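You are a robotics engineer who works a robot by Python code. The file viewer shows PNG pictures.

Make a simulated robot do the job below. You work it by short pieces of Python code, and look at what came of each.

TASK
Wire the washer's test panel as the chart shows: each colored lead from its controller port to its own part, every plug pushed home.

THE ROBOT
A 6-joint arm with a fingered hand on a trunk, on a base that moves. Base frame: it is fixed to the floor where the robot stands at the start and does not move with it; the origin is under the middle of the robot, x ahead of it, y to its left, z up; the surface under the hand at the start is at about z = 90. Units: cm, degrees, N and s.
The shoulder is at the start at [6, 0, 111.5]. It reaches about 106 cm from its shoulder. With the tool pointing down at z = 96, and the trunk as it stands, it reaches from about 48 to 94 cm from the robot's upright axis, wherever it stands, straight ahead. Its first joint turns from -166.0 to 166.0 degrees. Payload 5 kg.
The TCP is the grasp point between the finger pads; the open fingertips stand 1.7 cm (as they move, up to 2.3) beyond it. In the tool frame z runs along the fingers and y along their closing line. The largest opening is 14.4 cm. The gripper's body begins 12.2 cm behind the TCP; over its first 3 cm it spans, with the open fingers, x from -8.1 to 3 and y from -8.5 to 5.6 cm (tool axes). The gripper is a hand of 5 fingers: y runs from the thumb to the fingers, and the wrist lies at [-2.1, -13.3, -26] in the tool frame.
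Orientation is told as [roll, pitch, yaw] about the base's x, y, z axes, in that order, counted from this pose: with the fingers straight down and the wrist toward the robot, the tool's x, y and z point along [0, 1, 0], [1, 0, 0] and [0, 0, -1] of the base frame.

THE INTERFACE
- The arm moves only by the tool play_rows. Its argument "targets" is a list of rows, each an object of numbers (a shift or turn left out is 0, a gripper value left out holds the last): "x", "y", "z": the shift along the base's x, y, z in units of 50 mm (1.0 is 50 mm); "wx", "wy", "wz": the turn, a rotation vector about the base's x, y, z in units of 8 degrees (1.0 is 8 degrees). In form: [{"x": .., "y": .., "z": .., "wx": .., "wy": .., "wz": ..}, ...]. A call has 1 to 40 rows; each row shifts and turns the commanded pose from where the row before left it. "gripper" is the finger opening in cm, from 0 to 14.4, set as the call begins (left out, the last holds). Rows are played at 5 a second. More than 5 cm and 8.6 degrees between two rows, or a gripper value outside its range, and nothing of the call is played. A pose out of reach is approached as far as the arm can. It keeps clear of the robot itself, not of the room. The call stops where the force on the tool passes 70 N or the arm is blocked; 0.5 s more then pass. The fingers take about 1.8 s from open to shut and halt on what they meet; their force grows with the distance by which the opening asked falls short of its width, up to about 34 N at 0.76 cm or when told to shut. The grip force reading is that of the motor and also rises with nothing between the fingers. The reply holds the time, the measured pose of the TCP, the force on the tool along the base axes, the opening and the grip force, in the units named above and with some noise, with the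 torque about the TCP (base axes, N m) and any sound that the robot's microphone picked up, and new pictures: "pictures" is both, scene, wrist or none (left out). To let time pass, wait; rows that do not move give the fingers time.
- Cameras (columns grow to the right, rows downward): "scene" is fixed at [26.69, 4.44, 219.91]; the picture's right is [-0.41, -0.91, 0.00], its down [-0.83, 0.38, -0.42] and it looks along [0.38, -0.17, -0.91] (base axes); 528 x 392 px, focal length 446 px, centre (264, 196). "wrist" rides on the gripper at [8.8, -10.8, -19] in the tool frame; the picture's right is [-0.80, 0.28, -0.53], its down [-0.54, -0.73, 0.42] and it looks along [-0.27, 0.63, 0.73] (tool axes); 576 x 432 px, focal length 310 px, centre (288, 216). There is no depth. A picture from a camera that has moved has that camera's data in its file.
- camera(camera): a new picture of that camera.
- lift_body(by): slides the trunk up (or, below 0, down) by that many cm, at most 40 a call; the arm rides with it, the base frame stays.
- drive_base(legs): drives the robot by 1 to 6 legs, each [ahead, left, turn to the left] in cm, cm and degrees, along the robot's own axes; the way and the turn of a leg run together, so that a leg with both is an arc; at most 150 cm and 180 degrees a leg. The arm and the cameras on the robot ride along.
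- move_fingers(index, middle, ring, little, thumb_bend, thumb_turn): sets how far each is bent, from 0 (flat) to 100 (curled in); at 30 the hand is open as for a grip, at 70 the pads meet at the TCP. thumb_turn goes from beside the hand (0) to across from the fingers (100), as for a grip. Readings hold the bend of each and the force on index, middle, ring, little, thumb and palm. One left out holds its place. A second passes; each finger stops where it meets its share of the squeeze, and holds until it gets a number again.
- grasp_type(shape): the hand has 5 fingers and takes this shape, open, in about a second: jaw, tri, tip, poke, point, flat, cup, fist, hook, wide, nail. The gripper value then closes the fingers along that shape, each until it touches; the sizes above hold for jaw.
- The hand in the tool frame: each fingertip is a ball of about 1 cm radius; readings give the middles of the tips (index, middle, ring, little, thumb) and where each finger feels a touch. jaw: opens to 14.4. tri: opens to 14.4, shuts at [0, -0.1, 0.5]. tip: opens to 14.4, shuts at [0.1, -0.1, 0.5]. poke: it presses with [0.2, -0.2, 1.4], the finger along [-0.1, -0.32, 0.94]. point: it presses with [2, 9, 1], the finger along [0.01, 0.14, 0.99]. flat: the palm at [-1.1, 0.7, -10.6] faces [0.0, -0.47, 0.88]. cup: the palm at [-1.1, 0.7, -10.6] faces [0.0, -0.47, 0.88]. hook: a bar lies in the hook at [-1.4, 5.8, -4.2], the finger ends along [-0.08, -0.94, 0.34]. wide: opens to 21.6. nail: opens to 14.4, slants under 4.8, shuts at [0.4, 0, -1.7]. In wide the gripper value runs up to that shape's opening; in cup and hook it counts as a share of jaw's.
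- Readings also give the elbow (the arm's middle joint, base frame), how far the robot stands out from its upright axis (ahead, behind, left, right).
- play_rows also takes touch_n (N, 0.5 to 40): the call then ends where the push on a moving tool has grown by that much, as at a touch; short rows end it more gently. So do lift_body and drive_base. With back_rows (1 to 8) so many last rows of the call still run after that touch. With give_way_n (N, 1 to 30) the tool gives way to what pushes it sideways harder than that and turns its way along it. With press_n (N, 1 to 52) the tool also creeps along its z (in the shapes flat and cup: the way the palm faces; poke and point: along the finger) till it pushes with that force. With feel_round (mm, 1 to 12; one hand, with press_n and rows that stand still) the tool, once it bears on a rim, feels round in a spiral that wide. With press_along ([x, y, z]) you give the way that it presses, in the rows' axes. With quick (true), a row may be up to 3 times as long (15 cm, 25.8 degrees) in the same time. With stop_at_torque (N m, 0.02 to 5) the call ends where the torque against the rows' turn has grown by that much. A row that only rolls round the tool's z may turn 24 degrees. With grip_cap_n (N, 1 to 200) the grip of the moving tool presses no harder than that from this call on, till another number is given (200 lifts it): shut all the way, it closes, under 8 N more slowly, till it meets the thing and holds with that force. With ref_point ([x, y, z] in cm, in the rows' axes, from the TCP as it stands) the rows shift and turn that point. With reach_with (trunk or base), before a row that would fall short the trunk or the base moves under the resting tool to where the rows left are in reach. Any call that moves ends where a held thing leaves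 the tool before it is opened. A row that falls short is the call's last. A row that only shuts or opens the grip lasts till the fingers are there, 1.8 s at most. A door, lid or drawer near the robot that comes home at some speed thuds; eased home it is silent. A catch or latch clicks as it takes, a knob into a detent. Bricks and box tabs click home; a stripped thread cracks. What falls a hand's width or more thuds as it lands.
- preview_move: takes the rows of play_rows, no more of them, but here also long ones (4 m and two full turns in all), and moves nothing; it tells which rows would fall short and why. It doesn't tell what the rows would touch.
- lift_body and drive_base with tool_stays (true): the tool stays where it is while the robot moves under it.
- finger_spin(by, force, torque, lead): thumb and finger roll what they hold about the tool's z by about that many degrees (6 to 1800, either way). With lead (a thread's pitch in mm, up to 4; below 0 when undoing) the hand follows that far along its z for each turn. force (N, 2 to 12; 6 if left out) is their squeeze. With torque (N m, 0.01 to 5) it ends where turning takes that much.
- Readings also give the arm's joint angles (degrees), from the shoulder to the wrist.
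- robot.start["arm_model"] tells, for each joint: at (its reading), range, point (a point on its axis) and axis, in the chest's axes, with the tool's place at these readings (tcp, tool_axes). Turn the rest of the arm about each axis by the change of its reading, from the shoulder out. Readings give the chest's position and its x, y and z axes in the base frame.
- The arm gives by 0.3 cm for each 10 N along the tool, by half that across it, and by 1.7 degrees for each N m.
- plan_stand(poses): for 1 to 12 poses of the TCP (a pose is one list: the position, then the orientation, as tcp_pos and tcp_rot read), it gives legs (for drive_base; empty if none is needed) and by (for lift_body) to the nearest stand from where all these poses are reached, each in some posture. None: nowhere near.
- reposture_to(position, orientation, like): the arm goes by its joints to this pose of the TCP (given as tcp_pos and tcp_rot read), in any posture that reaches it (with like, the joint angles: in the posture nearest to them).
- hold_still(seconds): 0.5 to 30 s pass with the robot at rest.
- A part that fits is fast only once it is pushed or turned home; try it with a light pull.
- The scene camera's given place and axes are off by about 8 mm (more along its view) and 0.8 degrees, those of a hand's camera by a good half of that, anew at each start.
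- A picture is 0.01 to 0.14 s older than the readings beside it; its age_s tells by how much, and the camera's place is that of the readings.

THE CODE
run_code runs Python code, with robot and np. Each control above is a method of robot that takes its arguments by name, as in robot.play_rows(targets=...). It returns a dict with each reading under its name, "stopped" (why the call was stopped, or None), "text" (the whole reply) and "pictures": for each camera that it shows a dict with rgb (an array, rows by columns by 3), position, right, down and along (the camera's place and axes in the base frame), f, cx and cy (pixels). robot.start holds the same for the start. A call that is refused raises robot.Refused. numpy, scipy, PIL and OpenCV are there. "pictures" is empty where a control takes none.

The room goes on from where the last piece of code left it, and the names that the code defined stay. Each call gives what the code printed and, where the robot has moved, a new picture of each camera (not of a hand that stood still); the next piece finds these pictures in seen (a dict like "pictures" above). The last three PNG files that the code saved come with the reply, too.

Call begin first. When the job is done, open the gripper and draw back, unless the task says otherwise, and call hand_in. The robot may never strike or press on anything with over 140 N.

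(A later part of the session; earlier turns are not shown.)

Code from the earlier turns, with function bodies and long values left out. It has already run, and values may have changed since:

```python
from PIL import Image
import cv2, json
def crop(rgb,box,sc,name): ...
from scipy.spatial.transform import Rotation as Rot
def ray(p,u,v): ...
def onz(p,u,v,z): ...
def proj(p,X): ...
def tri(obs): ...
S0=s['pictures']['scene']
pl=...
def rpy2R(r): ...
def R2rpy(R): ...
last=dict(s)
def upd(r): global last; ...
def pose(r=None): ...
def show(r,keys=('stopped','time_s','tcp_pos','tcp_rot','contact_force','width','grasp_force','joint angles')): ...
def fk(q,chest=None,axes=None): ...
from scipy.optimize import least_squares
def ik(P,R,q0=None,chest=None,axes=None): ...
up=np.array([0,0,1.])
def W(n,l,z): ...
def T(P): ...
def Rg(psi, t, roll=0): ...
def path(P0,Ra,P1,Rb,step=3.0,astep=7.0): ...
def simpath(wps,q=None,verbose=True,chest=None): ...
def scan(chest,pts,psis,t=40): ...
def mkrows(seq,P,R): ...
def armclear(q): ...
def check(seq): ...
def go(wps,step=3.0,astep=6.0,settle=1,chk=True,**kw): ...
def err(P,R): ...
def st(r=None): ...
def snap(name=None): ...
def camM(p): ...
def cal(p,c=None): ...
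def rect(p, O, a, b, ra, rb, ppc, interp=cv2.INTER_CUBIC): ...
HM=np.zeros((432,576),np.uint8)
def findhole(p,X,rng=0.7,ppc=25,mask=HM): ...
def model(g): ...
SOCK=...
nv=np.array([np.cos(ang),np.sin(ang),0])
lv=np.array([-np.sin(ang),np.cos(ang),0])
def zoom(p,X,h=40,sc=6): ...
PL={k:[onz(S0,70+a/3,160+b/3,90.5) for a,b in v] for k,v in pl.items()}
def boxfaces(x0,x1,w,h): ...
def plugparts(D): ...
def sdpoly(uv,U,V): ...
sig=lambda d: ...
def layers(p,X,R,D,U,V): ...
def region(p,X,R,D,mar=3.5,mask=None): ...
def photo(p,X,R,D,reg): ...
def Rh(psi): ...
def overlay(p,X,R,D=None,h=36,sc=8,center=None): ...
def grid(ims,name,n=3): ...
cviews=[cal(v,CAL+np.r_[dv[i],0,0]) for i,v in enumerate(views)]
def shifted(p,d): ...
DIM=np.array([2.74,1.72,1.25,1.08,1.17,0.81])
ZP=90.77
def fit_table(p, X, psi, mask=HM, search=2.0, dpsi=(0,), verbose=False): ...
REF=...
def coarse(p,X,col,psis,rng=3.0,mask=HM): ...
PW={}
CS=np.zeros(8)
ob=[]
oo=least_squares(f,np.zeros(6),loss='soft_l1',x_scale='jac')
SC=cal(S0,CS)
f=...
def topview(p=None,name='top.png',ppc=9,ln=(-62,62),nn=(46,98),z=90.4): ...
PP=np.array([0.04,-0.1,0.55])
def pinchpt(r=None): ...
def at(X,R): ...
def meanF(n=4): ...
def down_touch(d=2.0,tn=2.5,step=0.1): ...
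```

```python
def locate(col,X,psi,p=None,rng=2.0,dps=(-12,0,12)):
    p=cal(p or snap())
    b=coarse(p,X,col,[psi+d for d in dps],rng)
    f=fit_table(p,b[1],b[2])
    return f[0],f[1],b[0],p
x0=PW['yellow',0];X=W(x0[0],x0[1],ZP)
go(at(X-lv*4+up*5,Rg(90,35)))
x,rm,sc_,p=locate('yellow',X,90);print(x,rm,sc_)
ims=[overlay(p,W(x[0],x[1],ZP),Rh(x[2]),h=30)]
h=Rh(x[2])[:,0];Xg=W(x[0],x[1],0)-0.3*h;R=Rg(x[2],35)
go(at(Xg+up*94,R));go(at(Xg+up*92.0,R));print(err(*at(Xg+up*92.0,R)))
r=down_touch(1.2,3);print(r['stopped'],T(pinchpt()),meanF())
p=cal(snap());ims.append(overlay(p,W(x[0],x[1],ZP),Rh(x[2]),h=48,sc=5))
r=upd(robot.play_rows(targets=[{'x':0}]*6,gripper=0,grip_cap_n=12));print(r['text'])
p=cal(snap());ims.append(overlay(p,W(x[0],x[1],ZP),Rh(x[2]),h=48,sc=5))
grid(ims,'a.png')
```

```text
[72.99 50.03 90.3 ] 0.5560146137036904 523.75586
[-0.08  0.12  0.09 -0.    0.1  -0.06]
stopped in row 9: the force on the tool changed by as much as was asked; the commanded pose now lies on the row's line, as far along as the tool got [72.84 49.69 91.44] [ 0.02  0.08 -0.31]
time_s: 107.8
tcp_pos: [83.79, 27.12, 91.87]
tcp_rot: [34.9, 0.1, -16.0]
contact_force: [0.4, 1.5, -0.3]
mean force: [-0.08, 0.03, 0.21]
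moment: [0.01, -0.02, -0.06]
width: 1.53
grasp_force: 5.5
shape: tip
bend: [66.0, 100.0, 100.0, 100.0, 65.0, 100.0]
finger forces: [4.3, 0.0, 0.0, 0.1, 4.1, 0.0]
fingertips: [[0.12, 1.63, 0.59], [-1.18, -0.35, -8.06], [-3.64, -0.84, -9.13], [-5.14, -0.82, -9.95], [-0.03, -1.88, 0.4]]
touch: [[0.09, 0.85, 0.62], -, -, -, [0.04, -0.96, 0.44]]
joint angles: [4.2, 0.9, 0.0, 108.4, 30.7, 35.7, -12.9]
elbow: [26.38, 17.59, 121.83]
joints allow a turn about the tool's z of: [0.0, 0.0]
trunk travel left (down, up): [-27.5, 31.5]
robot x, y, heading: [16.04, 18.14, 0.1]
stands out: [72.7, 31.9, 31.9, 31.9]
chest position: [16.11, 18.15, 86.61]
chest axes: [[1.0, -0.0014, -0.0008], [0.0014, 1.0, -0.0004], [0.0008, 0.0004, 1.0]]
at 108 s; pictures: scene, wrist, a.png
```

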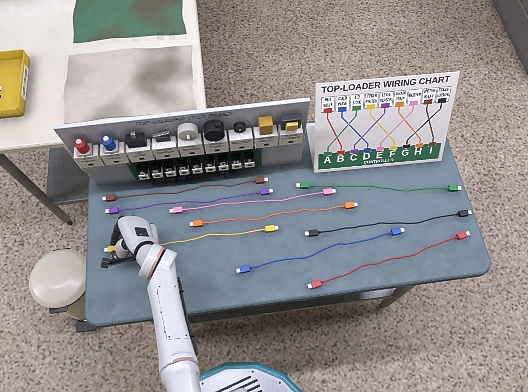

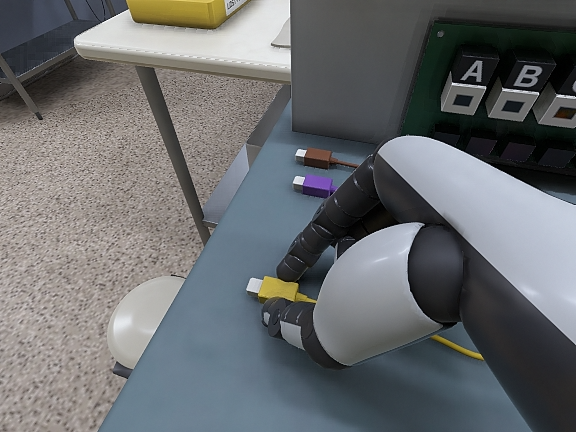

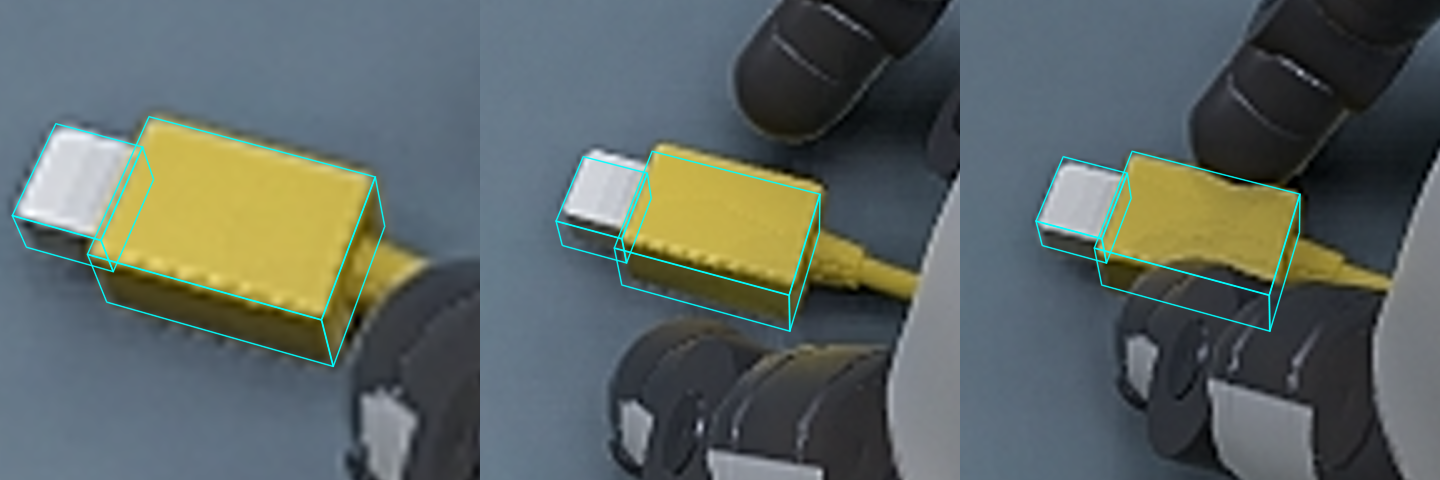

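```python
def fing(r=None):
    r=r or last;print('w',r['width'],'gf',r['grasp_force'],'ff',r['finger forces'],'tips',r['fingertips'][0],r['fingertips'][4],'touch',r.get('touch'),r['stopped'])
meanF(6);fing()
P,R=pose();go((P+up*1.0,R),step=.3);fing()
p=cal(snap());ims=[zoom(p,pinchpt(),48,5)]
meanF(6);fing()
grid(ims,'a.png')
```

```text
w 1.53 gf 5.3 ff [4.2, 0.1, 0.0, 0.0, 4.0, 0.1] tips [0.12, 1.63, 0.59] [-0.03, -1.88, 0.4] touch [[0.14, 0.77, 0.59], None, None, None, [0.03, -1.0, 0.48]] None
w 1.52 gf 5.5 ff [4.0, 0.0, 0.0, 0.1, 4.0, 0.0] tips [0.12, 1.63, 0.59] [-0.03, -1.88, 0.4] touch [[0.12, 0.87, 0.58], None, None, None, [-0.13, -0.98, 0.52]] None
w 1.54 gf 5.0 ff [4.3, 0.0, 0.0, 0.1, 4.4, 0.1] tips [0.12, 1.63, 0.59] [-0.03, -1.88, 0.4] touch [[0.12, 0.76, 0.67], None, None, None, [0.07, -1.01, 0.54]] None
at 113 s; pictures: scene, wrist, a.png
```

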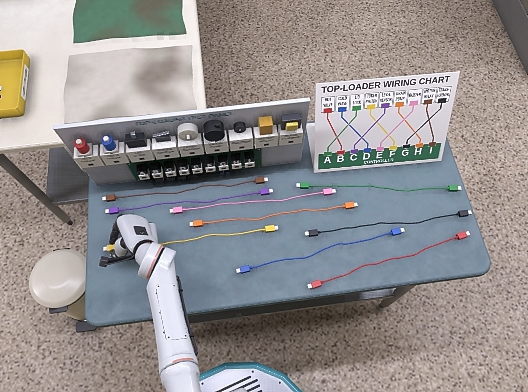

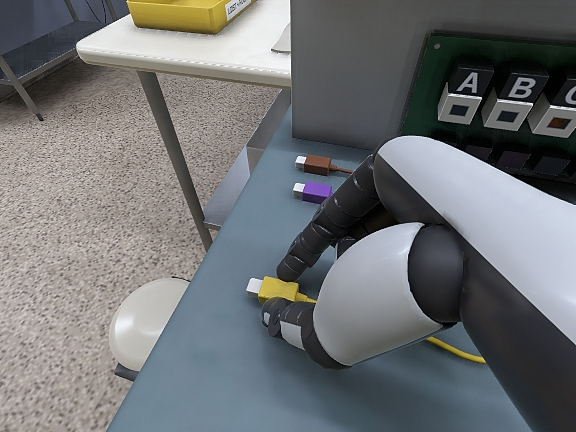

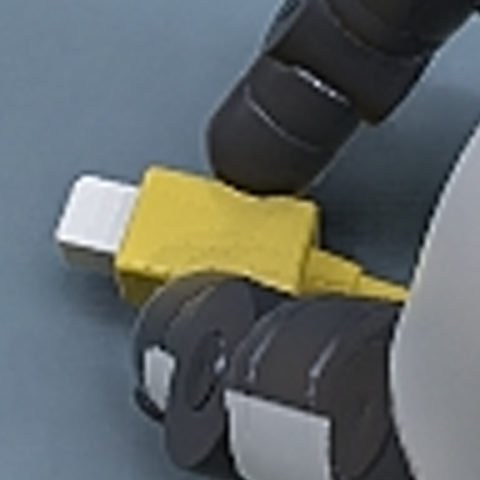

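```python
P,R=pose();go((P-up*0.95,R),step=.3)
r=upd(robot.play_rows(targets=[{'x':0}]*4,gripper=3.2));fing()
P,R=pose();go((P+up*4,R))
r=upd(robot.grasp_type(shape='nail'));fing()
r=upd(robot.play_rows(targets=[{'x':0}]*8,gripper=2.9));fing()
PN=np.array([0.32,-0.05,-1.68]);PT=PP.copy();PP=PN
go(at(X-lv*4+up*5,Rg(90,35)))
x,rm,sc_,p=locate('yellow',X,90);print(x,rm,sc_)
h=Rh(x[2])[:,0];Xg=W(x[0],x[1],0)-0.3*h;R=Rg(x[2],35)
go(at(Xg+up*94,R));go(at(Xg+up*92.2,R));print(err(*at(Xg+up*92.2,R)))
r=down_touch(1.6,3);print(r['stopped'],T(pinchpt()),meanF());fing()
p=cal(snap());ims=[overlay(p,W(x[0],x[1],ZP),Rh(x[2]),h=48,sc=5)]
r=upd(robot.play_rows(targets=[{'x':0}]*8,gripper=0,grip_cap_n=20,press_n=3,press_along=[0,0,-1]));fing();print(T(pinchpt()),meanF())
p=cal(snap());ims.append(overlay(p,W(x[0],x[1],ZP),Rh(x[2]),h=48,sc=5))
P,R=pose();go((P+up*1.0,R),step=.3);fing()
p=cal(snap());ims.append(overlay(p,W(x[0],x[1],ZP+1),Rh(x[2]),h=48,sc=5));fing()
grid(ims,'a.png')
```

```text
w 3.25 gf 0.0 ff [0.0, 0.0, 0.0, 0.1, 0.0, 0.0] tips [0.03, 2.71, 0.6] [-0.03, -2.67, 0.4] touch None None
w 13.64 gf 0.1 ff [0.0, 0.1, 0.1, 0.0, 0.1, 0.0] tips [0.08, 7.99, 0.37] [0.06, -8.27, 0.28] touch None None
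w 2.9 gf 0.0 ff [0.1, 0.0, 0.0, 0.0, 0.0, 0.0] tips [0.3, 2.46, -1.57] [0.24, -2.62, -1.74] touch None None
[72.95 50.1  91.42] 0.5743250532374592 519.9214
[ 0.17 -0.05 -0.02  0.01 -0.2   0.32]
stopped in row 14: the force on the tool changed by as much as was asked; the commanded pose now lies on the row's line, as far along as the tool got [73.23 49.74 91.18] [-0.06 -0.11  1.07]
w 2.9 gf 0.1 ff [0.3, 0.0, 0.0, 0.0, 0.8, 0.0] tips [0.3, 2.46, -1.57] [0.24, -2.62, -1.74] touch [None, None, None, None, [-0.42, -2.9, -0.72]] None
w 1.29 gf 19.4 ff [17.5, 0.0, 0.1, 0.0, 19.4, 0.0] tips [0.4, 1.54, -1.57] [0.45, -1.89, -1.81] touch [[0.17, 0.81, -1.27], None, None, None, [0.13, -1.2, -1.44]] None
[73.11 49.86 91.1 ] [ 0.08 -0.72  2.99]
w 1.23 gf 8.9 ff [8.0, 0.0, 0.1, 0.0, 8.1, 0.0] tips [0.4, 1.54, -1.57] [0.36, -1.9, -1.84] touch [[0.41, 0.82, -1.55], None, None, None, [0.41, -1.0, -1.78]] None
w 1.23 gf 8.7 ff [8.1, 0.0, 0.0, 0.1, 8.1, 0.0] tips [0.4, 1.54, -1.57] [0.36, -1.9, -1.84] touch [[0.36, 0.79, -1.56], None, None, None, [0.46, -1.03, -1.82]] None
at 137 s; pictures: scene, wrist, a.png
```

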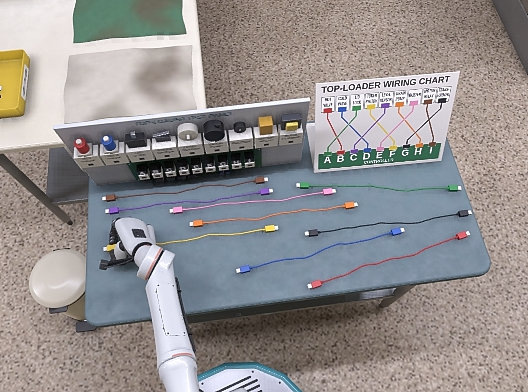

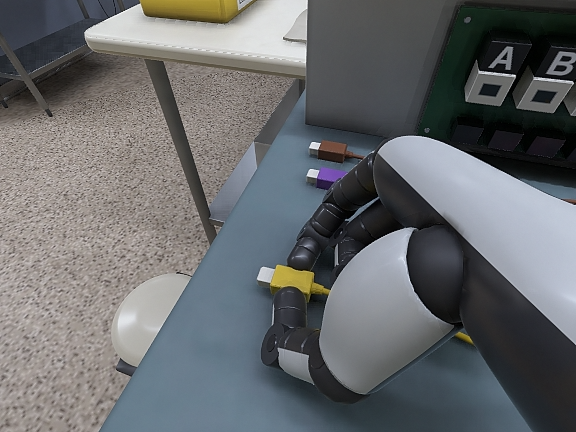

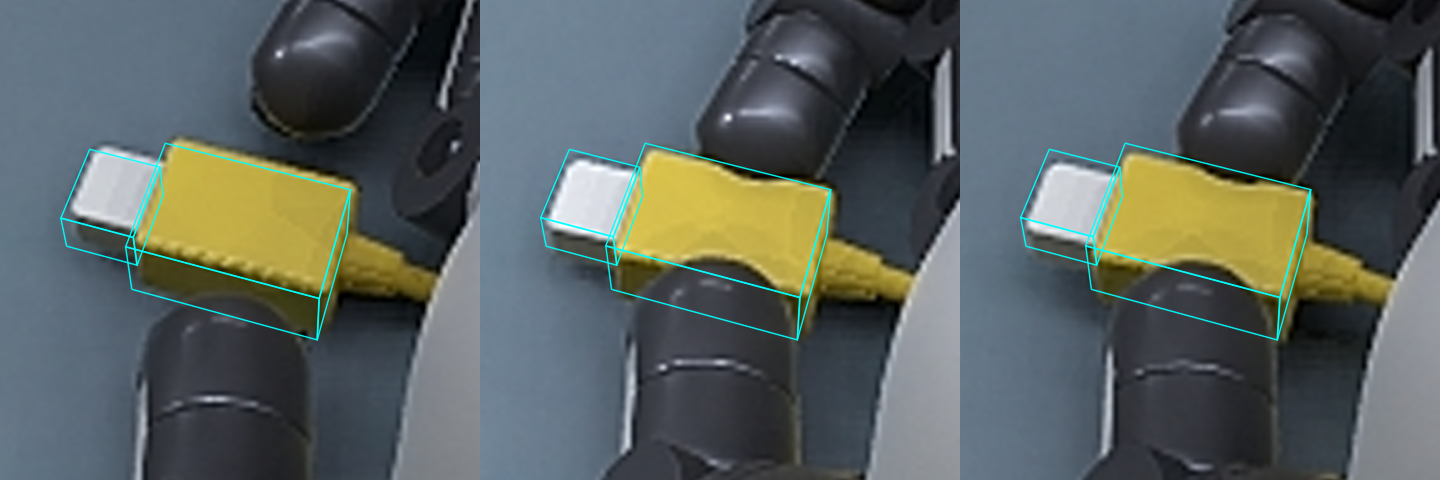

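```python
r=upd(robot.play_rows(targets=[{'x':0}]*8,gripper=0,grip_cap_n=25));fing()
r=upd(robot.play_rows(targets=[{'x':0}]*8,gripper=0.4,grip_cap_n=200));fing()
r=upd(robot.play_rows(targets=[{'x':0}]*8,gripper=0,grip_cap_n=200));fing();print(r['text'])
p=cal(snap());ims=[overlay(p,W(x[0],x[1],ZP+1),Rh(x[2]),h=48,sc=5)]
grid(ims,'a.png')
```

```text
w 1.22 gf 11.1 ff [9.6, 0.0, 0.0, 0.1, 9.5, 0.1] tips [0.4, 1.54, -1.57] [0.36, -1.9, -1.84] touch [[0.37, 0.8, -1.56], None, None, None, [0.33, -0.95, -1.71]] None
w 1.17 gf 15.0 ff [14.0, 0.1, 0.0, 0.0, 14.0, 0.1] tips [0.4, 1.54, -1.57] [0.36, -1.9, -1.84] touch [[0.32, 0.8, -1.41], None, None, None, [0.24, -1.04, -1.62]] None
w 1.17 gf 15.8 ff [14.1, 0.1, 0.1, 0.0, 14.0, 0.1] tips [0.4, 1.54, -1.57] [0.36, -1.9, -1.84] touch [[0.35, 0.81, -1.42], None, None, None, [0.36, -1.06, -1.55]] None
time_s: 142.2
tcp_pos: [84.3, 28.15, 90.4]
tcp_rot: [35.0, -0.2, -14.5]
contact_force: [0.2, 0.1, 0.1]
mean force: [0.06, 0.03, -0.11]
moment: [0.03, -0.04, 0.0]
width: 1.17
grasp_force: 15.8
shape: nail
bend: [74.0, 100.0, 100.0, 100.0, 50.0, 100.0]
finger forces: [14.1, 0.1, 0.1, 0.0, 14.0, 0.1]
fingertips: [[0.4, 1.54, -1.57], [-1.2, -0.28, -8.27], [-3.67, -0.56, -9.27], [-5.19, -0.8, -9.97], [0.36, -1.9, -1.84]]
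touch: [[0.35, 0.81, -1.42], -, -, -, [0.36, -1.06, -1.55]]
joint angles: [3.4, 2.4, 0.0, 108.9, 34.2, 34.1, -16.3]
elbow: [27.51, 17.65, 121.85]
joints allow a turn about the tool's z of: [0.0, 0.0]
trunk travel left (down, up): [-27.5, 31.5]
robot x, y, heading: [16.04, 18.14, 0.1]
stands out: [75.2, 31.9, 31.9, 31.9]
chest position: [16.11, 18.15, 86.61]
chest axes: [[1.0, -0.0014, -0.0009], [0.0014, 1.0, -0.0004], [0.0009, 0.0004, 1.0]]
at 143 s; pictures: scene, wrist, a.png
```

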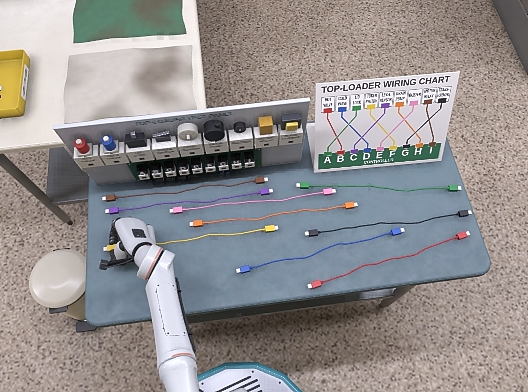

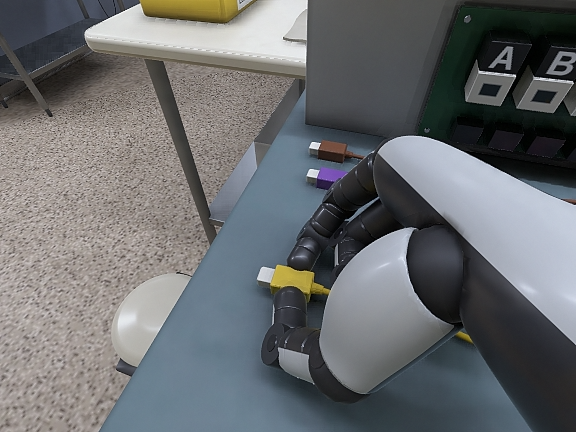

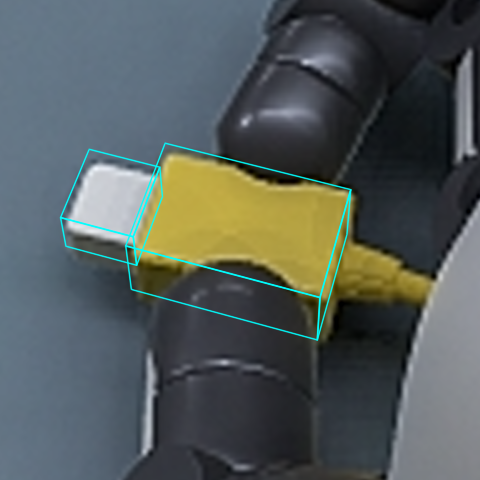

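```python
def tooluv(p,u,v,x):
    o,d=ray(p,u,v);o=(o-p['P'])@p['R'];d=d@p['R'];return o+d*(x-o[0])/d[0]
print('proj tips',proj(p,p['P']+p['tips'][[0,4]]@p['R'].T))
for nm,(u,v) in dict(dip=(311,240),pip=(323,218),mcp=(365,185),thumbIP=(280,345)).items(): print(nm,tooluv(p,u,v,0.45))
Image.fromarray(zoom(p,pinchpt()+W(0,-2,2),120,4)).save('a.png')
def feas(chest,n,l,psis,t=35):
    q=np.array([0,10,0,90,-70,80,110.]);q,e=ik(*at(W(n,l,91.2),Rg(0,t)),q,chest);out=[];pp=0
    for psi in psis:
        for a in np.linspace(pp,psi,4)[1:]: q,e=ik(*at(W(n,l,91.2),Rg(a,t)),q,chest)
        pp=psi;out.append(f"{psi}:{q[4]:.0f},{q[5]:.0f},{q[6]:.0f}"+('!' if e>.1 else ''))
    print((n,l),'  '.join(out))
for ch in (W(10,22,86),W(10,22,96),W(10,45,86),W(10,45,96)):
    print(T(ch))
    for n,l in ((60,20),(60,0),(70,-10),(62,-20)): feas(ch,n,l,[0,-60,-90,-110,-130,-150])
```

```text
proj tips [[300.87 261.31]
 [290.12 302.74]]
dip [ 0.45  3.23 -2.22]
pip [ 0.45  5.03 -3.06]
mcp [ 0.45  5.57 -7.49]
thumbIP [ 0.45 -4.85 -2.41]
[10. 22. 86.]
(60, 20) 0:-74,74,123  -60:-84,132,134  -90:-96,164,127!  -110:-85,164,142!  -130:-73,164,158!  -150:-60,164,172!
(60, 0) 0:-56,40,102  -60:-81,109,132  -90:-90,142,128  -110:-100,164,121!  -130:-89,164,137!  -150:-76,164,155!
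(70, -10) 0:-50,33,96  -60:-82,106,123  -90:-111,158,98  -110:-108,164,110!  -130:-96,164,128!  -150:-81,164,148!
(62, -20) 0:-23,23,64  -60:-78,92,124  -90:-92,132,116  -110:-113,164,100!  -130:-103,164,117!  -150:-90,164,136!
[10. 22. 96.]
(60, 20) 0:-79,63,143  -60:-72,115,152  -90:-72,138,153  -110:-73,152,154  -130:-70,162,160  -150:-60,164,172!
(60, 0) 0:-78,29,134  -60:-76,96,148  -90:-76,124,147  -110:-80,144,144  -130:-87,164,139!  -150:-75,164,155!
(70, -10) 0:-74,23,127  -60:-78,95,137  -90:-89,135,126  -110:-105,164,113!  -130:-94,164,130!  -150:-80,164,149!
(62, -20) 0:-51,9,101  -60:-77,82,138  -90:-82,118,133  -110:-100,153,116  -130:-101,164,120!  -150:-88,164,138!
[10. 45. 86.]
(60, 20) 0:-52,35,97  -60:-80,106,131  -90:-90,139,127  -110:-102,164,118!  -130:-91,164,134!  -150:-78,164,152!
(60, 0) 0:-12,22,52  -60:-77,88,124  -90:-90,128,117  -110:-115,164,96!  -130:-105,164,114!  -150:-93,164,133!
(70, -10) 0:-15,29,51  -60:-78,96,108  -90:-104,140,91!  -110:-115,157,91!  -130:-113,164,104!  -150:-99,164,125!
(62, -20) 0:4,33,25  -60:-73,85,105  -90:-96,128,93!  -110:-105,142,97!  -130:-115,160,97!  -150:-107,164,114!
[10. 45. 96.]
(60, 20) 0:-78,25,132  -60:-76,94,147  -90:-77,122,145  -110:-81,143,141  -130:-89,164,136!  -150:-77,164,152!
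(60, 0) 0:-25,6,73  -60:-77,78,138  -90:-81,114,133  -110:-97,147,118  -130:-103,164,117!  -150:-91,164,135!
(70, -10) 0:-17,15,61  -60:-76,85,122  -90:-98,135,100!  -110:-105,149,104!  -130:-109,164,107!  -150:-96,164,127!
(62, -20) 0:15,20,20  -60:-73,75,119  -90:-92,124,101!  -110:-98,137,106!  -130:-103,151,110!  -150:-104,164,117!
at 143 s; pictures: a.png
```

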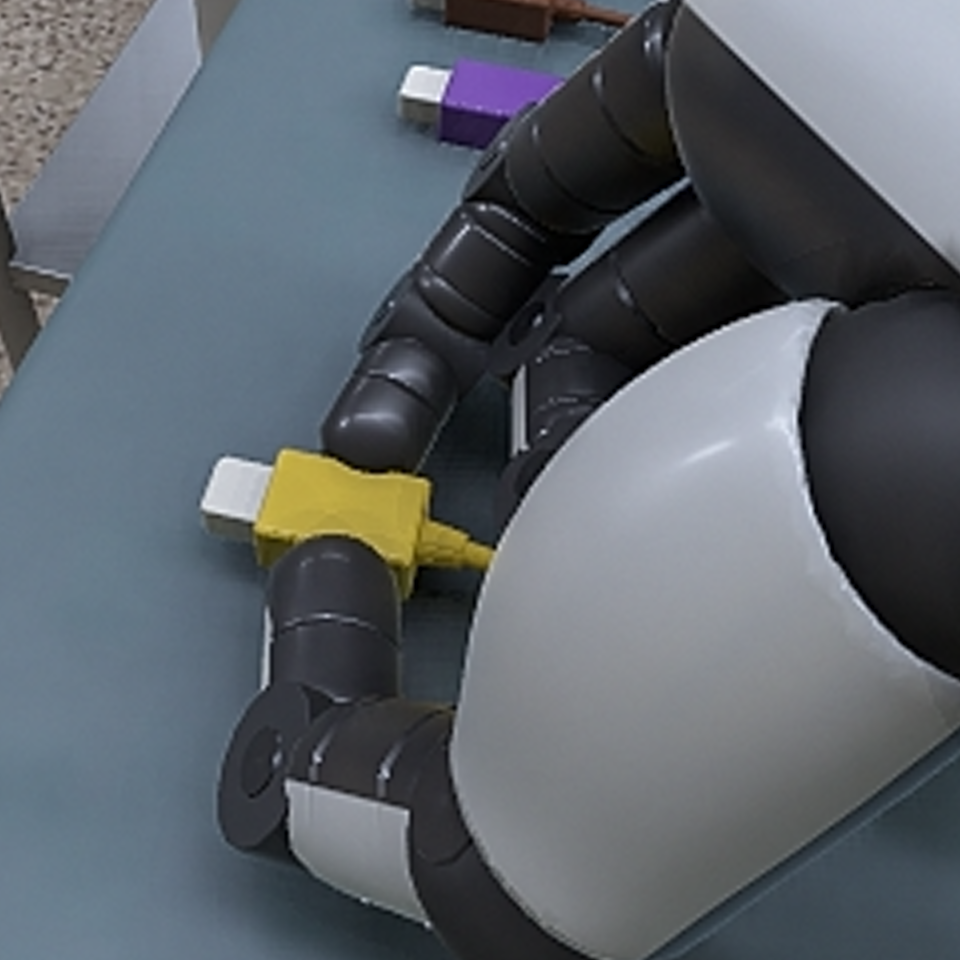

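```python
go(at(W(73,50,95),Rg(90,35)),step=1.0)
go(at(W(58,51,95),Rg(100,35)),step=1.5);fing()
p=cal(snap());grid([zoom(p,pinchpt(),48,5)],'a.png')
topview();
```

```text
w 1.17 gf 15.3 ff [13.8, 0.0, 0.1, 0.1, 13.9, 0.0] tips [0.4, 1.54, -1.57] [0.36, -1.9, -1.84] touch [[0.31, 0.72, -1.55], None, None, None, [0.32, -1.04, -1.57]] None
at 147 s; pictures: scene, wrist, a.png, top.png
```

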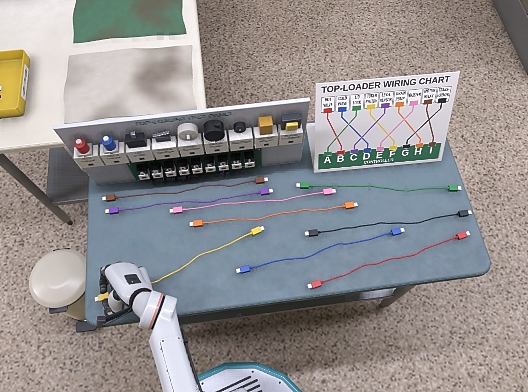

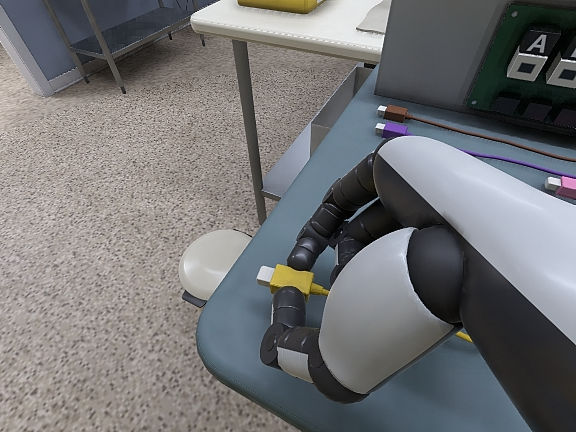

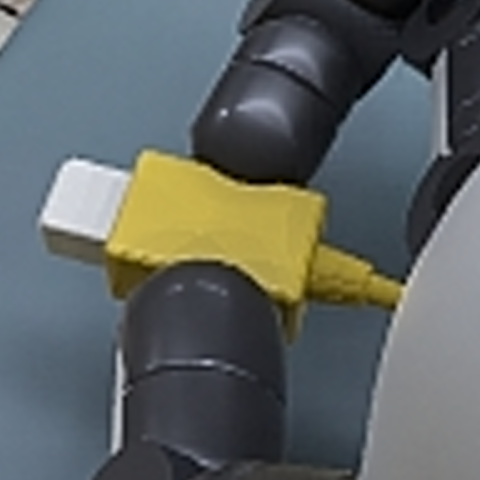

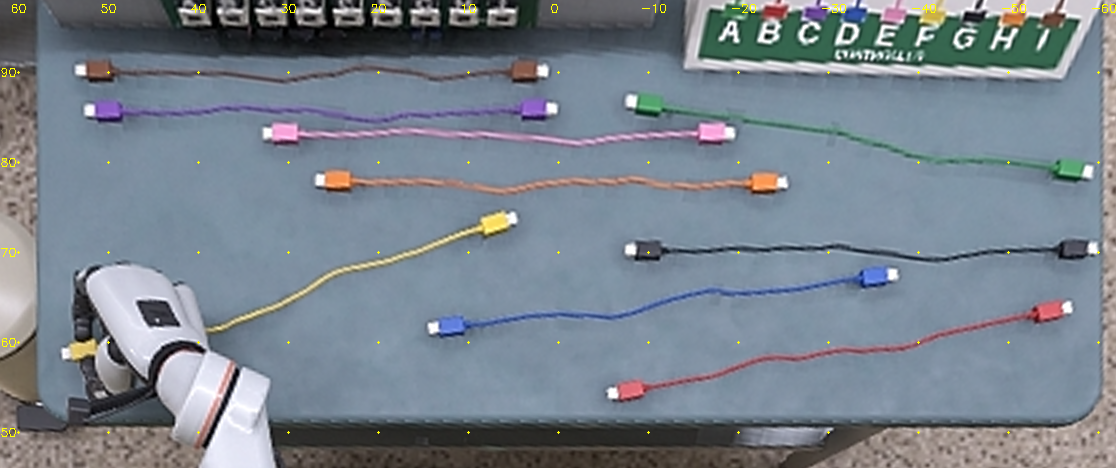

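```python
def hold(n=4,**kw): return upd(robot.play_rows(targets=[{'x':0}]*n,**kw))
def shape(nm,g):
    global PP
    upd(robot.grasp_type(shape=nm));hold(8,gripper=g);PP={'nail':PN,'tip':PT}[nm]
def place(n,l,psi,t=35,g=3.0,zup=4):
    R=Rg(psi,t);z0=91.2 if PP is PN else 91.4
    go(at(W(n,l,z0+1.0),R),step=1.5);down_touch(1.4,2.5);print('placed at',T(pinchpt()),last['stopped'] is not None)
    hold(5,gripper=g);P,R=pose();go((P+up*zup,R),step=1.5)
place(57,49,100,zup=6)
shape('tip',3.2)
def approach(col,X,psi,t=35,rng=2.0,dps=(-12,0,12),back=4,zup=5):
    go(at(np.array([X[0],X[1],ZP+zup])-Rh(psi)[:,0]*back,Rg(psi,t)))
    x,rm,sc_,p=locate(col,X,psi,rng=rng,dps=dps);print(col,'at',x,'rms',round(rm,2),'score',round(sc_))
    return x,overlay(p,W(x[0],x[1],ZP),Rh(x[2]),h=40,sc=5)
def grasp(col,x,t=35,off=0.3,press=4,lift=1.5,roll=0):
    psi=x[2];h=Rh(psi)[:,0];R=Rg(psi,t,roll);Xg=W(x[0],x[1],0)-off*h
    go(at(Xg+up*93.6,R),settle=2)
    x2,rm,sc_,p=locate(col,W(x[0],x[1],ZP),psi,rng=0.5,dps=(0,)) if False else (x,0,0,None)
    go(at(Xg+up*92.1,R),settle=2);e=err(*at(Xg+up*92.1,R))
    if np.abs(e[:2]).max()>0.08: go(at(Xg+up*92.0,R),settle=2)
    down_touch(1.3,3);z1=pinchpt()[2]
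    hold(8,gripper=0,grip_cap_n=200,press_n=press,press_along=[0,0,-1]);z2=pinchpt()[2];print('touch z',round(z1,2),'closed z',round(z2,2),T(pinchpt()-Xg)[:2]);fing()
    P,R=pose();go((P+up*lift,R),step=.5,settle=3);fing()
x,im=approach('yellow',W(57,49.3,ZP),100)
grasp('yellow',x)
p=cal(snap());grid([im,zoom(p,pinchpt(),40,5)],'a.png')
```

```text
placed at [57.18 49.15 91.09] True
yellow at [ 57.08  49.5  102.05] rms 0.61 score 452
touch z 91.41 closed z 91.3 [-0.12  0.11]
w 1.3 gf 33.5 ff [32.1, 0.0, 0.0, 0.0, 34.2, 0.0] tips [0.05, 1.46, 0.47] [0.06, -1.63, 0.25] touch [[0.08, 0.84, 0.43], None, None, None, [0.03, -0.99, 0.53]] None
w 1.38 gf 15.1 ff [13.3, 0.1, 0.1, 0.0, 13.3, 0.0] tips [0.05, 1.65, 0.57] [0.07, -1.75, 0.4] touch [[0.1, 0.97, 0.54], None, None, None, [-0.1, -0.96, 0.51]] None
at 171 s; pictures: scene, wrist, a.png
```

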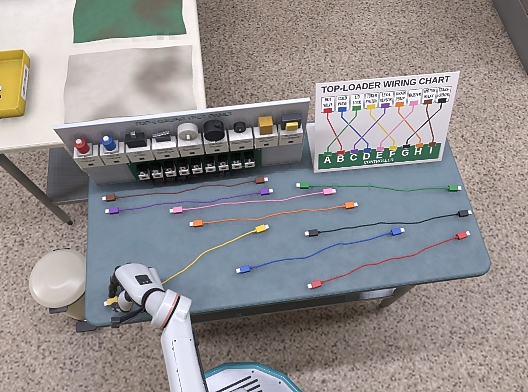

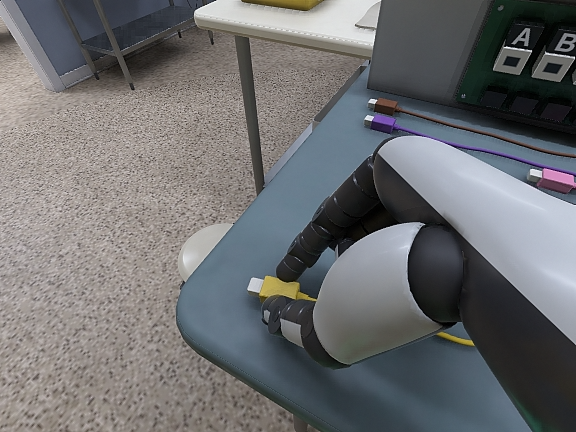

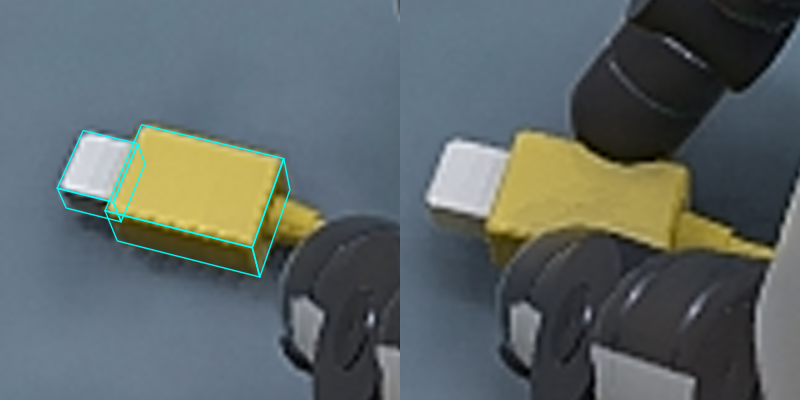

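```python
def Rt(t):  # plug axes in the tool frame for tilt t
    return Rg(0,t).T@Rh(0)
TM=np.zeros((432,576),np.uint8)
def inhand(p,t=35,x0=None,sd=(0.4,0.07,0.08,3,4,2),off=0.3):
    # params: body centre rel. to pinch point (plug axes), roll, pitch, yaw (deg)
    Rp=p['R']@Rt(t);O=p['P']+p['R']@PT
    prior=np.array([off,0.05,-0.55,0,0,0.]) if x0 is None else np.array(x0);x=prior.copy();sd=np.array(sd)
    def po(x): return O+Rp@x[:3],Rp@Rot.from_euler('xyz',x[3:],degrees=True).as_matrix()
    m=np.zeros((432,576),np.uint8)
    cv2.circle(m,(278,311),18,1,-1);cv2.circle(m,(289,266),16,1,-1);m[:,275:]=1
    sc=np.array([1,1,1,20,20,20.])
    for mar in (6,3,3):
        rg=region(p,*po(x),DIM,mar,m)
        oo=least_squares(lambda d:np.r_[photo(p,*po(x+(d-1)*sc),DIM,rg)*0.5,(x+(d-1)*sc-prior)/sd],np.ones(6),diff_step=0.01,max_nfev=20)
        x=x+(oo.x-1)*sc
    X,R=po(x)
    return x,X,R
NOSE=DIM[0]/2+DIM[3]+0.12
x,X,R=inhand(p);print(x);ims=[overlay(p,X,R,h=40,sc=6)]
go([at(W(60,45,99),Rg(90,35)),at(W(70,26,100),Rg(30,35)),at(W(80,18.6,99.1),Rg(0,35))],step=2,astep=5);fing()
go(at(W(87,18.6,99.05),Rg(0,35)),step=1.5,settle=3);st()
p=cal(snap());x,X,R=inhand(p);print(x,'nose',T(X+R[:,0]*NOSE));ims.append(overlay(p,X,R,h=40,sc=6))
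def holes(p,keys=None):
    out={}
    for k in keys or SOCK:
        h=findhole(p,SOCK[k])
        if h: out[k]=T(h[1]-SOCK[k])[1:]
    return out
print(holes(p));grid(ims,'a.png');topview();
```

```text
[ 0.13  0.11 -0.4   0.86  2.    1.39]
w 1.33 gf 15.3 ff [24.5, 0.0, 0.0, 0.1, 24.3, 0.0] tips [0.07, 1.54, 0.42] [0.18, -1.69, 0.37] touch [[0.14, 0.93, 0.52], None, None, None, [0.01, -0.93, 0.59]] None
t 179.4 TCP [86.57 18.64 99.49] F [-0.03  0.04 -0.01] w 1.33 gf 20.8 q [  7.  15.  81. -69.  76. 102.] stop None
[ -0.06   0.13  -0.46   1.43 -24.61   3.46] nose [89.19 19.04 99.67]
{'D': array([0.01, 0.25]), 5: array([0.06, 0.16]), 'E': array([0.05, 0.25]), 6: array([0.15, 0.16]), 'F': array([0.09, 0.26]), 7: array([0.24, 0.16]), 'G': array([0.14, 0.25]), 8: array([0.34, 0.16]), 'H': array([0.18, 0.25]), 9: array([0.44, 0.16]), 'I': array([0.27, 0.25])}
at 181 s; pictures: scene, wrist, a.png, top.png
```

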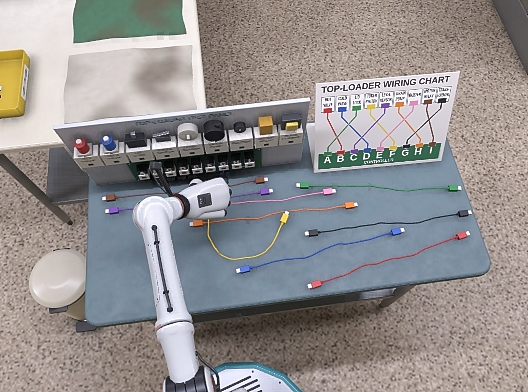

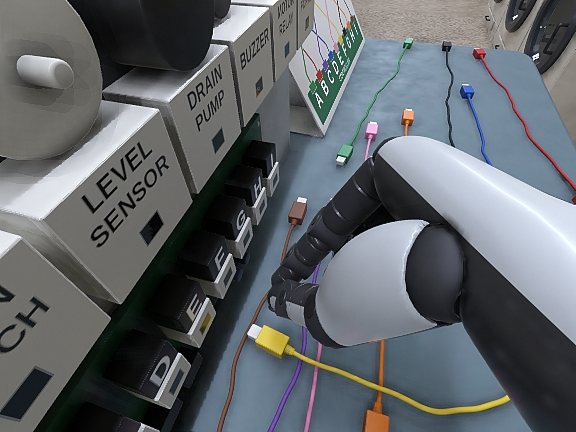

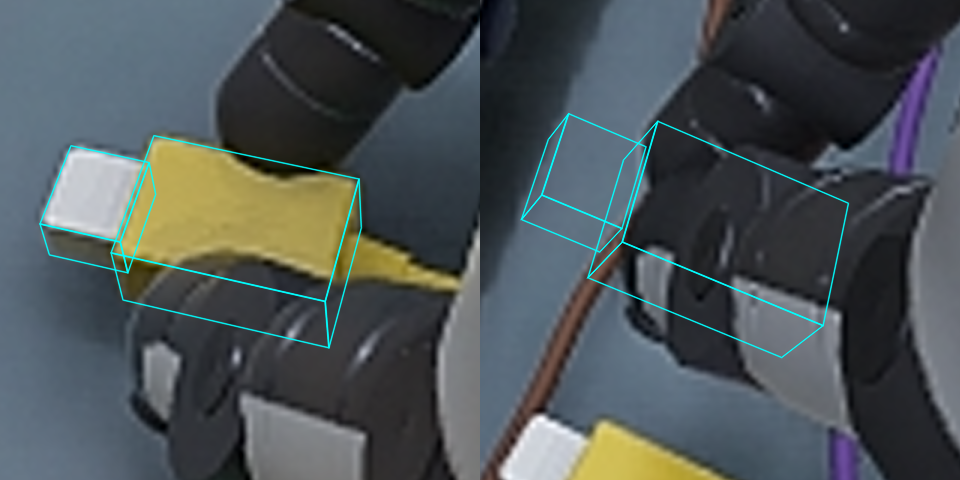

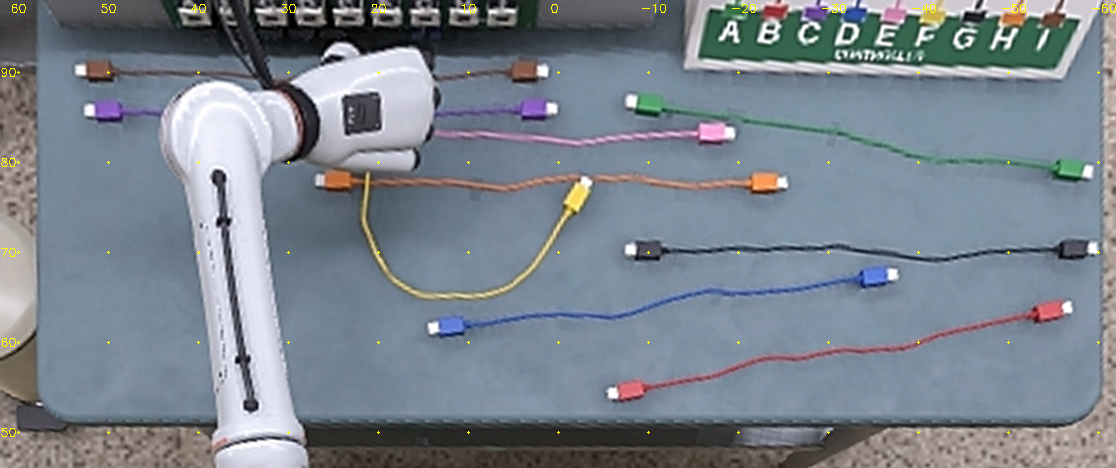

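```python
print(last['text'])
go(at(W(81,17,98),Rg(0,35)),gripper=3.2);hold(4)
p=cal(snap());grid([zoom(p,W(87,19,91),60,6)],'a.png')
b=coarse(p,W(87,19,ZP),'yellow',[-20,-10,0,10,20],3);print(b[0],T(b[1]),b[2]);print(fit_table(p,b[1],b[2]))
print(holes(p))
```

```text
time_s: 180.6
tcp_pos: [88.34, -6.15, 99.49]
tcp_rot: [35.0, -0.1, -105.8]
contact_force: [-0.1, 0.7, -0.6]
mean force: [-0.22, -0.18, 0.63]
moment: [-0.02, -0.02, -0.01]
width: 0.0
grasp_force: 33.7
shape: tip
bend: [70.0, 97.0, 98.0, 99.0, 70.0, 100.0]
finger forces: [0.0, 0.0, 0.0, 0.0, 0.1, 0.0]
fingertips: [[0.21, 0.69, 0.58], [-1.16, -0.56, -7.53], [-3.49, -0.93, -8.46], [-5.1, -1.12, -9.4], [-0.14, -0.69, 0.43]]
joint angles: [7.1, 14.9, 0.0, 80.7, -68.8, 76.5, 102.5]
elbow: [35.01, 16.47, 119.53]
joints allow a turn about the tool's z of: [70.0, -220.0]
trunk travel left (down, up): [-27.5, 31.5]
robot x, y, heading: [16.04, 18.14, 0.1]
stands out: [74.3, 31.9, 31.9, 31.9]
chest position: [16.13, 18.12, 86.61]
chest axes: [[1.0, -0.0014, -0.0011], [0.0014, 1.0, -0.0001], [0.0011, 0.0001, 1.0]]
stopped in row 1: the held thing left the tool; the commanded pose is now the measured one
568.3459 [87.82 20.18 91.27] -10
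(array([87.73, 20.14, -9.28]), np.float64(0.71292867260613))
{'D': array([ 0.07, -0.01]), 'E': array([ 0.07, -0.02]), 6: array([ 0.06, -0.05]), 'F': array([ 0.08, -0.02]), 7: array([ 0.07, -0.06]), 'G': array([ 0.08, -0.03]), 8: array([ 0.08, -0.07]), 'H': array([ 0.09, -0.03]), 'I': array([ 0.1 , -0.04])}
at 183 s; pictures: scene, wrist, a.png
```

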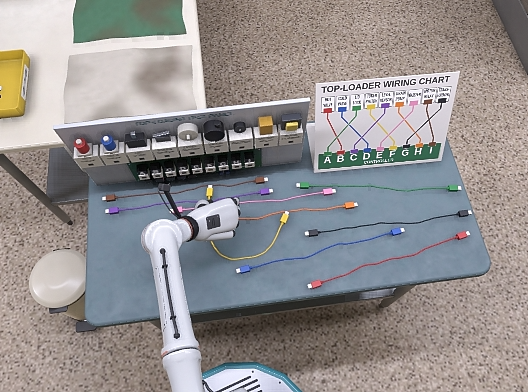

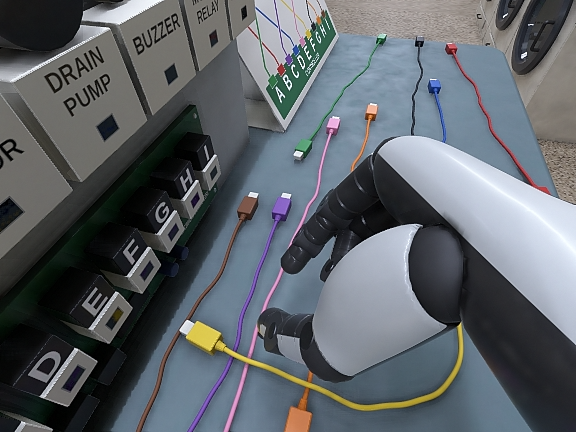

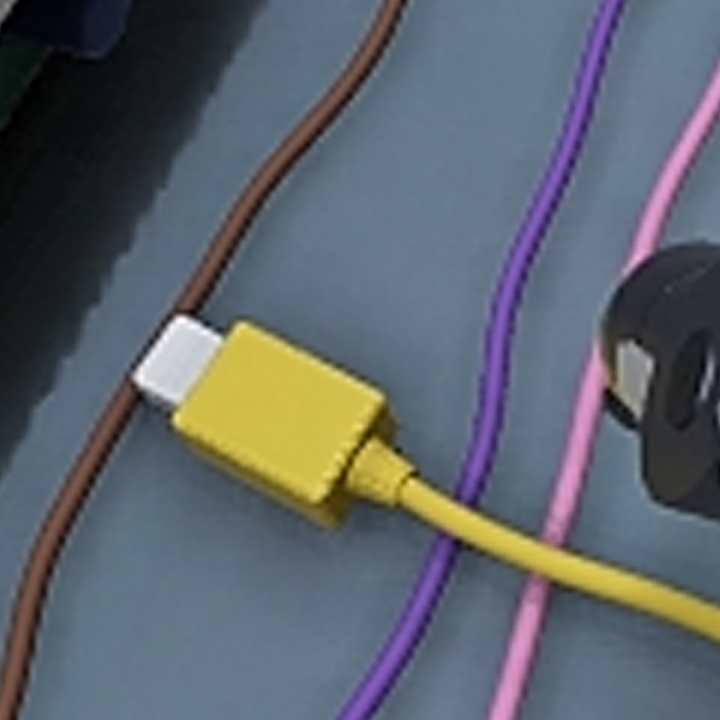

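```python
def grasp(col,x,t=35,off=0.3,press=4,lift=1.5,roll=0,cap=200,zs=92.1):
    psi=x[2];h=Rh(psi)[:,0];R=Rg(psi,t,roll);Xg=W(x[0],x[1],0)-off*h
    go(at(Xg+up*93.6,R),settle=1)
    go(at(Xg+up*zs,R),settle=2);e=err(*at(Xg+up*zs,R))
    if np.abs(e[:2]).max()>0.08: go(at(Xg+up*(zs-.1),R),settle=2)
    down_touch(1.4,3);z1=pinchpt()[2]
    hold(8,gripper=0,grip_cap_n=cap,press_n=press,press_along=[0,0,-1]);z2=pinchpt()[2];print('touch z',round(z1,2),'closed z',round(z2,2),T(pinchpt()-Xg)[:2]);fing()
    p0=cal(snap())
    P,R=pose();go((P+up*lift,R),step=.5,settle=3);fing()
    return p0
p0=grasp('yellow',[87.73,20.14,-9.3],cap=12,press=5)
x,X,R=inhand(p0);print('on table',x,T(X));ims=[overlay(p0,X,R,h=30,sc=6,center=p0['P']+p0['R']@PT)]
go(at(W(83,20,93),Rg(-9,35)),step=1)
for i in range(4):
    upd(robot.hold_still(seconds=5));p=cal(snap());fing();x,X,R=inhand(p);print(x)
    if i in(0,3): ims.append(overlay(p,X,R,h=30,sc=6,center=pinchpt()))
grid(ims,'a.png')
```

```text
touch z 91.42 closed z 91.26 [-0.14  0.15]
w 1.63 gf 12.2 ff [10.0, 0.0, 0.0, 0.0, 14.1, 0.1] tips [0.1, 1.52, 0.59] [0.08, -1.7, 0.34] touch [[0.09, 0.89, 0.5], None, None, None, [-0.17, -1.23, 0.79]] None
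w 1.46 gf 5.1 ff [3.9, 0.0, 0.1, 0.1, 3.8, 0.0] tips [0.16, 1.64, 0.62] [0.08, -1.87, 0.4] touch [[0.06, 0.9, 0.62], None, None, None, [0.07, -0.83, 0.53]] None
on table [ 0.47  0.04 -0.34  0.98  1.76  1.13] [87.77 20.3  90.93]
w 1.38 gf 5.4 ff [4.5, 0.0, 0.0, 0.1, 4.4, 0.1] tips [0.16, 1.64, 0.62] [0.08, -1.87, 0.4] touch [[0.08, 0.9, 0.61], None, None, None, [-0.05, -0.95, 0.52]] None
[ 0.34  0.02 -0.33  0.37  2.74  0.88]
w 1.56 gf 5.1 ff [4.7, 0.0, 0.0, 0.1, 4.7, 0.0] tips [0.16, 1.64, 0.62] [0.14, -1.8, 0.44] touch [[0.13, 0.98, 0.56], None, None, None, [0.03, -0.83, 0.6]] None
[ 0.36 -0.02 -0.33  1.21  2.69  0.04]
w 1.56 gf 4.9 ff [4.7, 0.0, 0.0, 0.0, 4.7, 0.0] tips [0.16, 1.64, 0.62] [0.14, -1.8, 0.44] touch [[0.1, 1.01, 0.59], None, None, None, [0.07, -0.88, 0.48]] None
[ 0.35 -0.01 -0.32  1.26  2.84 -0.02]
w 1.51 gf 6.1 ff [4.5, 0.0, 0.0, 0.0, 4.5, 0.0] tips [0.16, 1.64, 0.62] [0.03, -1.83, 0.39] touch [[0.11, 0.93, 0.54], None, None, None, [0.0, -0.88, 0.53]] None
[ 0.35 -0.02 -0.35 -0.04  2.75  0.47]
at 217 s; pictures: scene, wrist, a.png
```

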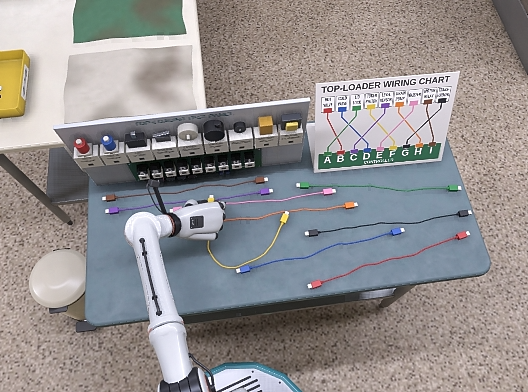

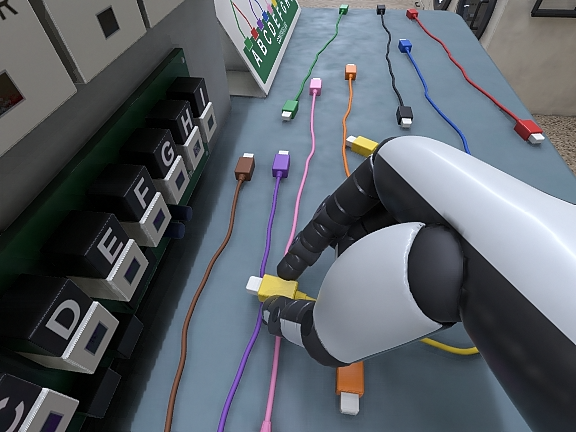

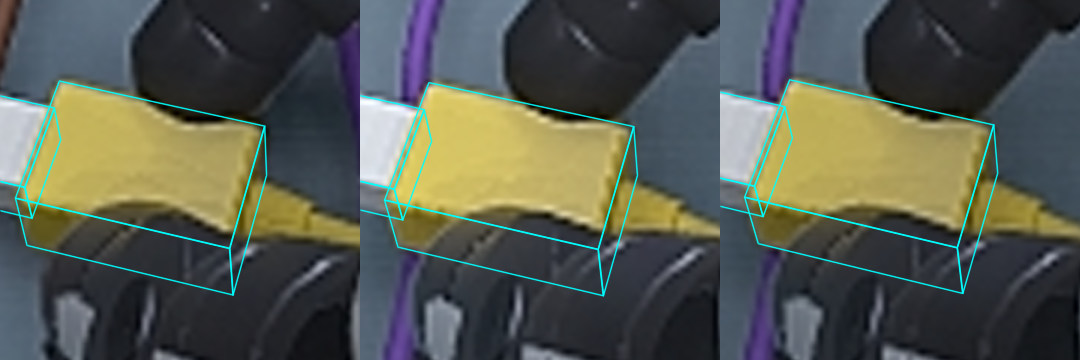

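```python
def look(k,t=35,keys=None,x0=None):
    p=cal(snap());x,X,R=inhand(p,t,x0);tip=X+R[:,0]*NOSE
    hs=holes(p);ks=[q for q in hs if isinstance(q,str)==isinstance(k,str) and abs(T(SOCK[q]-SOCK[k])[1])<9]
    d=np.mean([hs[q] for q in ks],0) if ks else np.zeros(2)
    print('inhand',x,'| nose-sock',T(tip-SOCK[k]),'| hole shift',d,ks,'| ff',last['finger forces'][0],last['finger forces'][4])
    im=overlay(p,X,R,h=45,sc=5,center=tip)
    return p,x,tip,d,im
go(at(W(83,18.6,98.95),Rg(0,35)),step=1);fing()
p,x,tip,d,im=look('F');ims=[im]
go(at(W(87.6,18.6,98.95),Rg(0,35)),step=1,settle=3)
p,x,tip,d,im=look('F');ims.append(im)
grid(ims,'a.png')
```

```text
w 1.57 gf 5.1 ff [5.2, 0.0, 0.0, 0.0, 5.1, 0.0] tips [0.04, 1.75, 0.49] [0.1, -1.65, 0.38] touch [[0.09, 0.99, 0.59], None, None, None, [0.01, -0.88, 0.53]] None
inhand [ 0.31  0.03 -0.4  -0.84  1.39  0.6 ] | nose-sock [-5.57 -0.15  0.09] | hole shift [-0.08 -0.07] ['D', 'E', 'F', 'G', 'H'] | ff 5.2 5.1
inhand [ 0.52 -0.12 -0.27 -0.6   1.29  0.74] | nose-sock [-0.95  0.14  0.13] | hole shift [0.14 0.43] ['D', 'E', 'F', 'G', 'H'] | ff 4.8 4.7
at 221 s; pictures: scene, wrist, a.png
```

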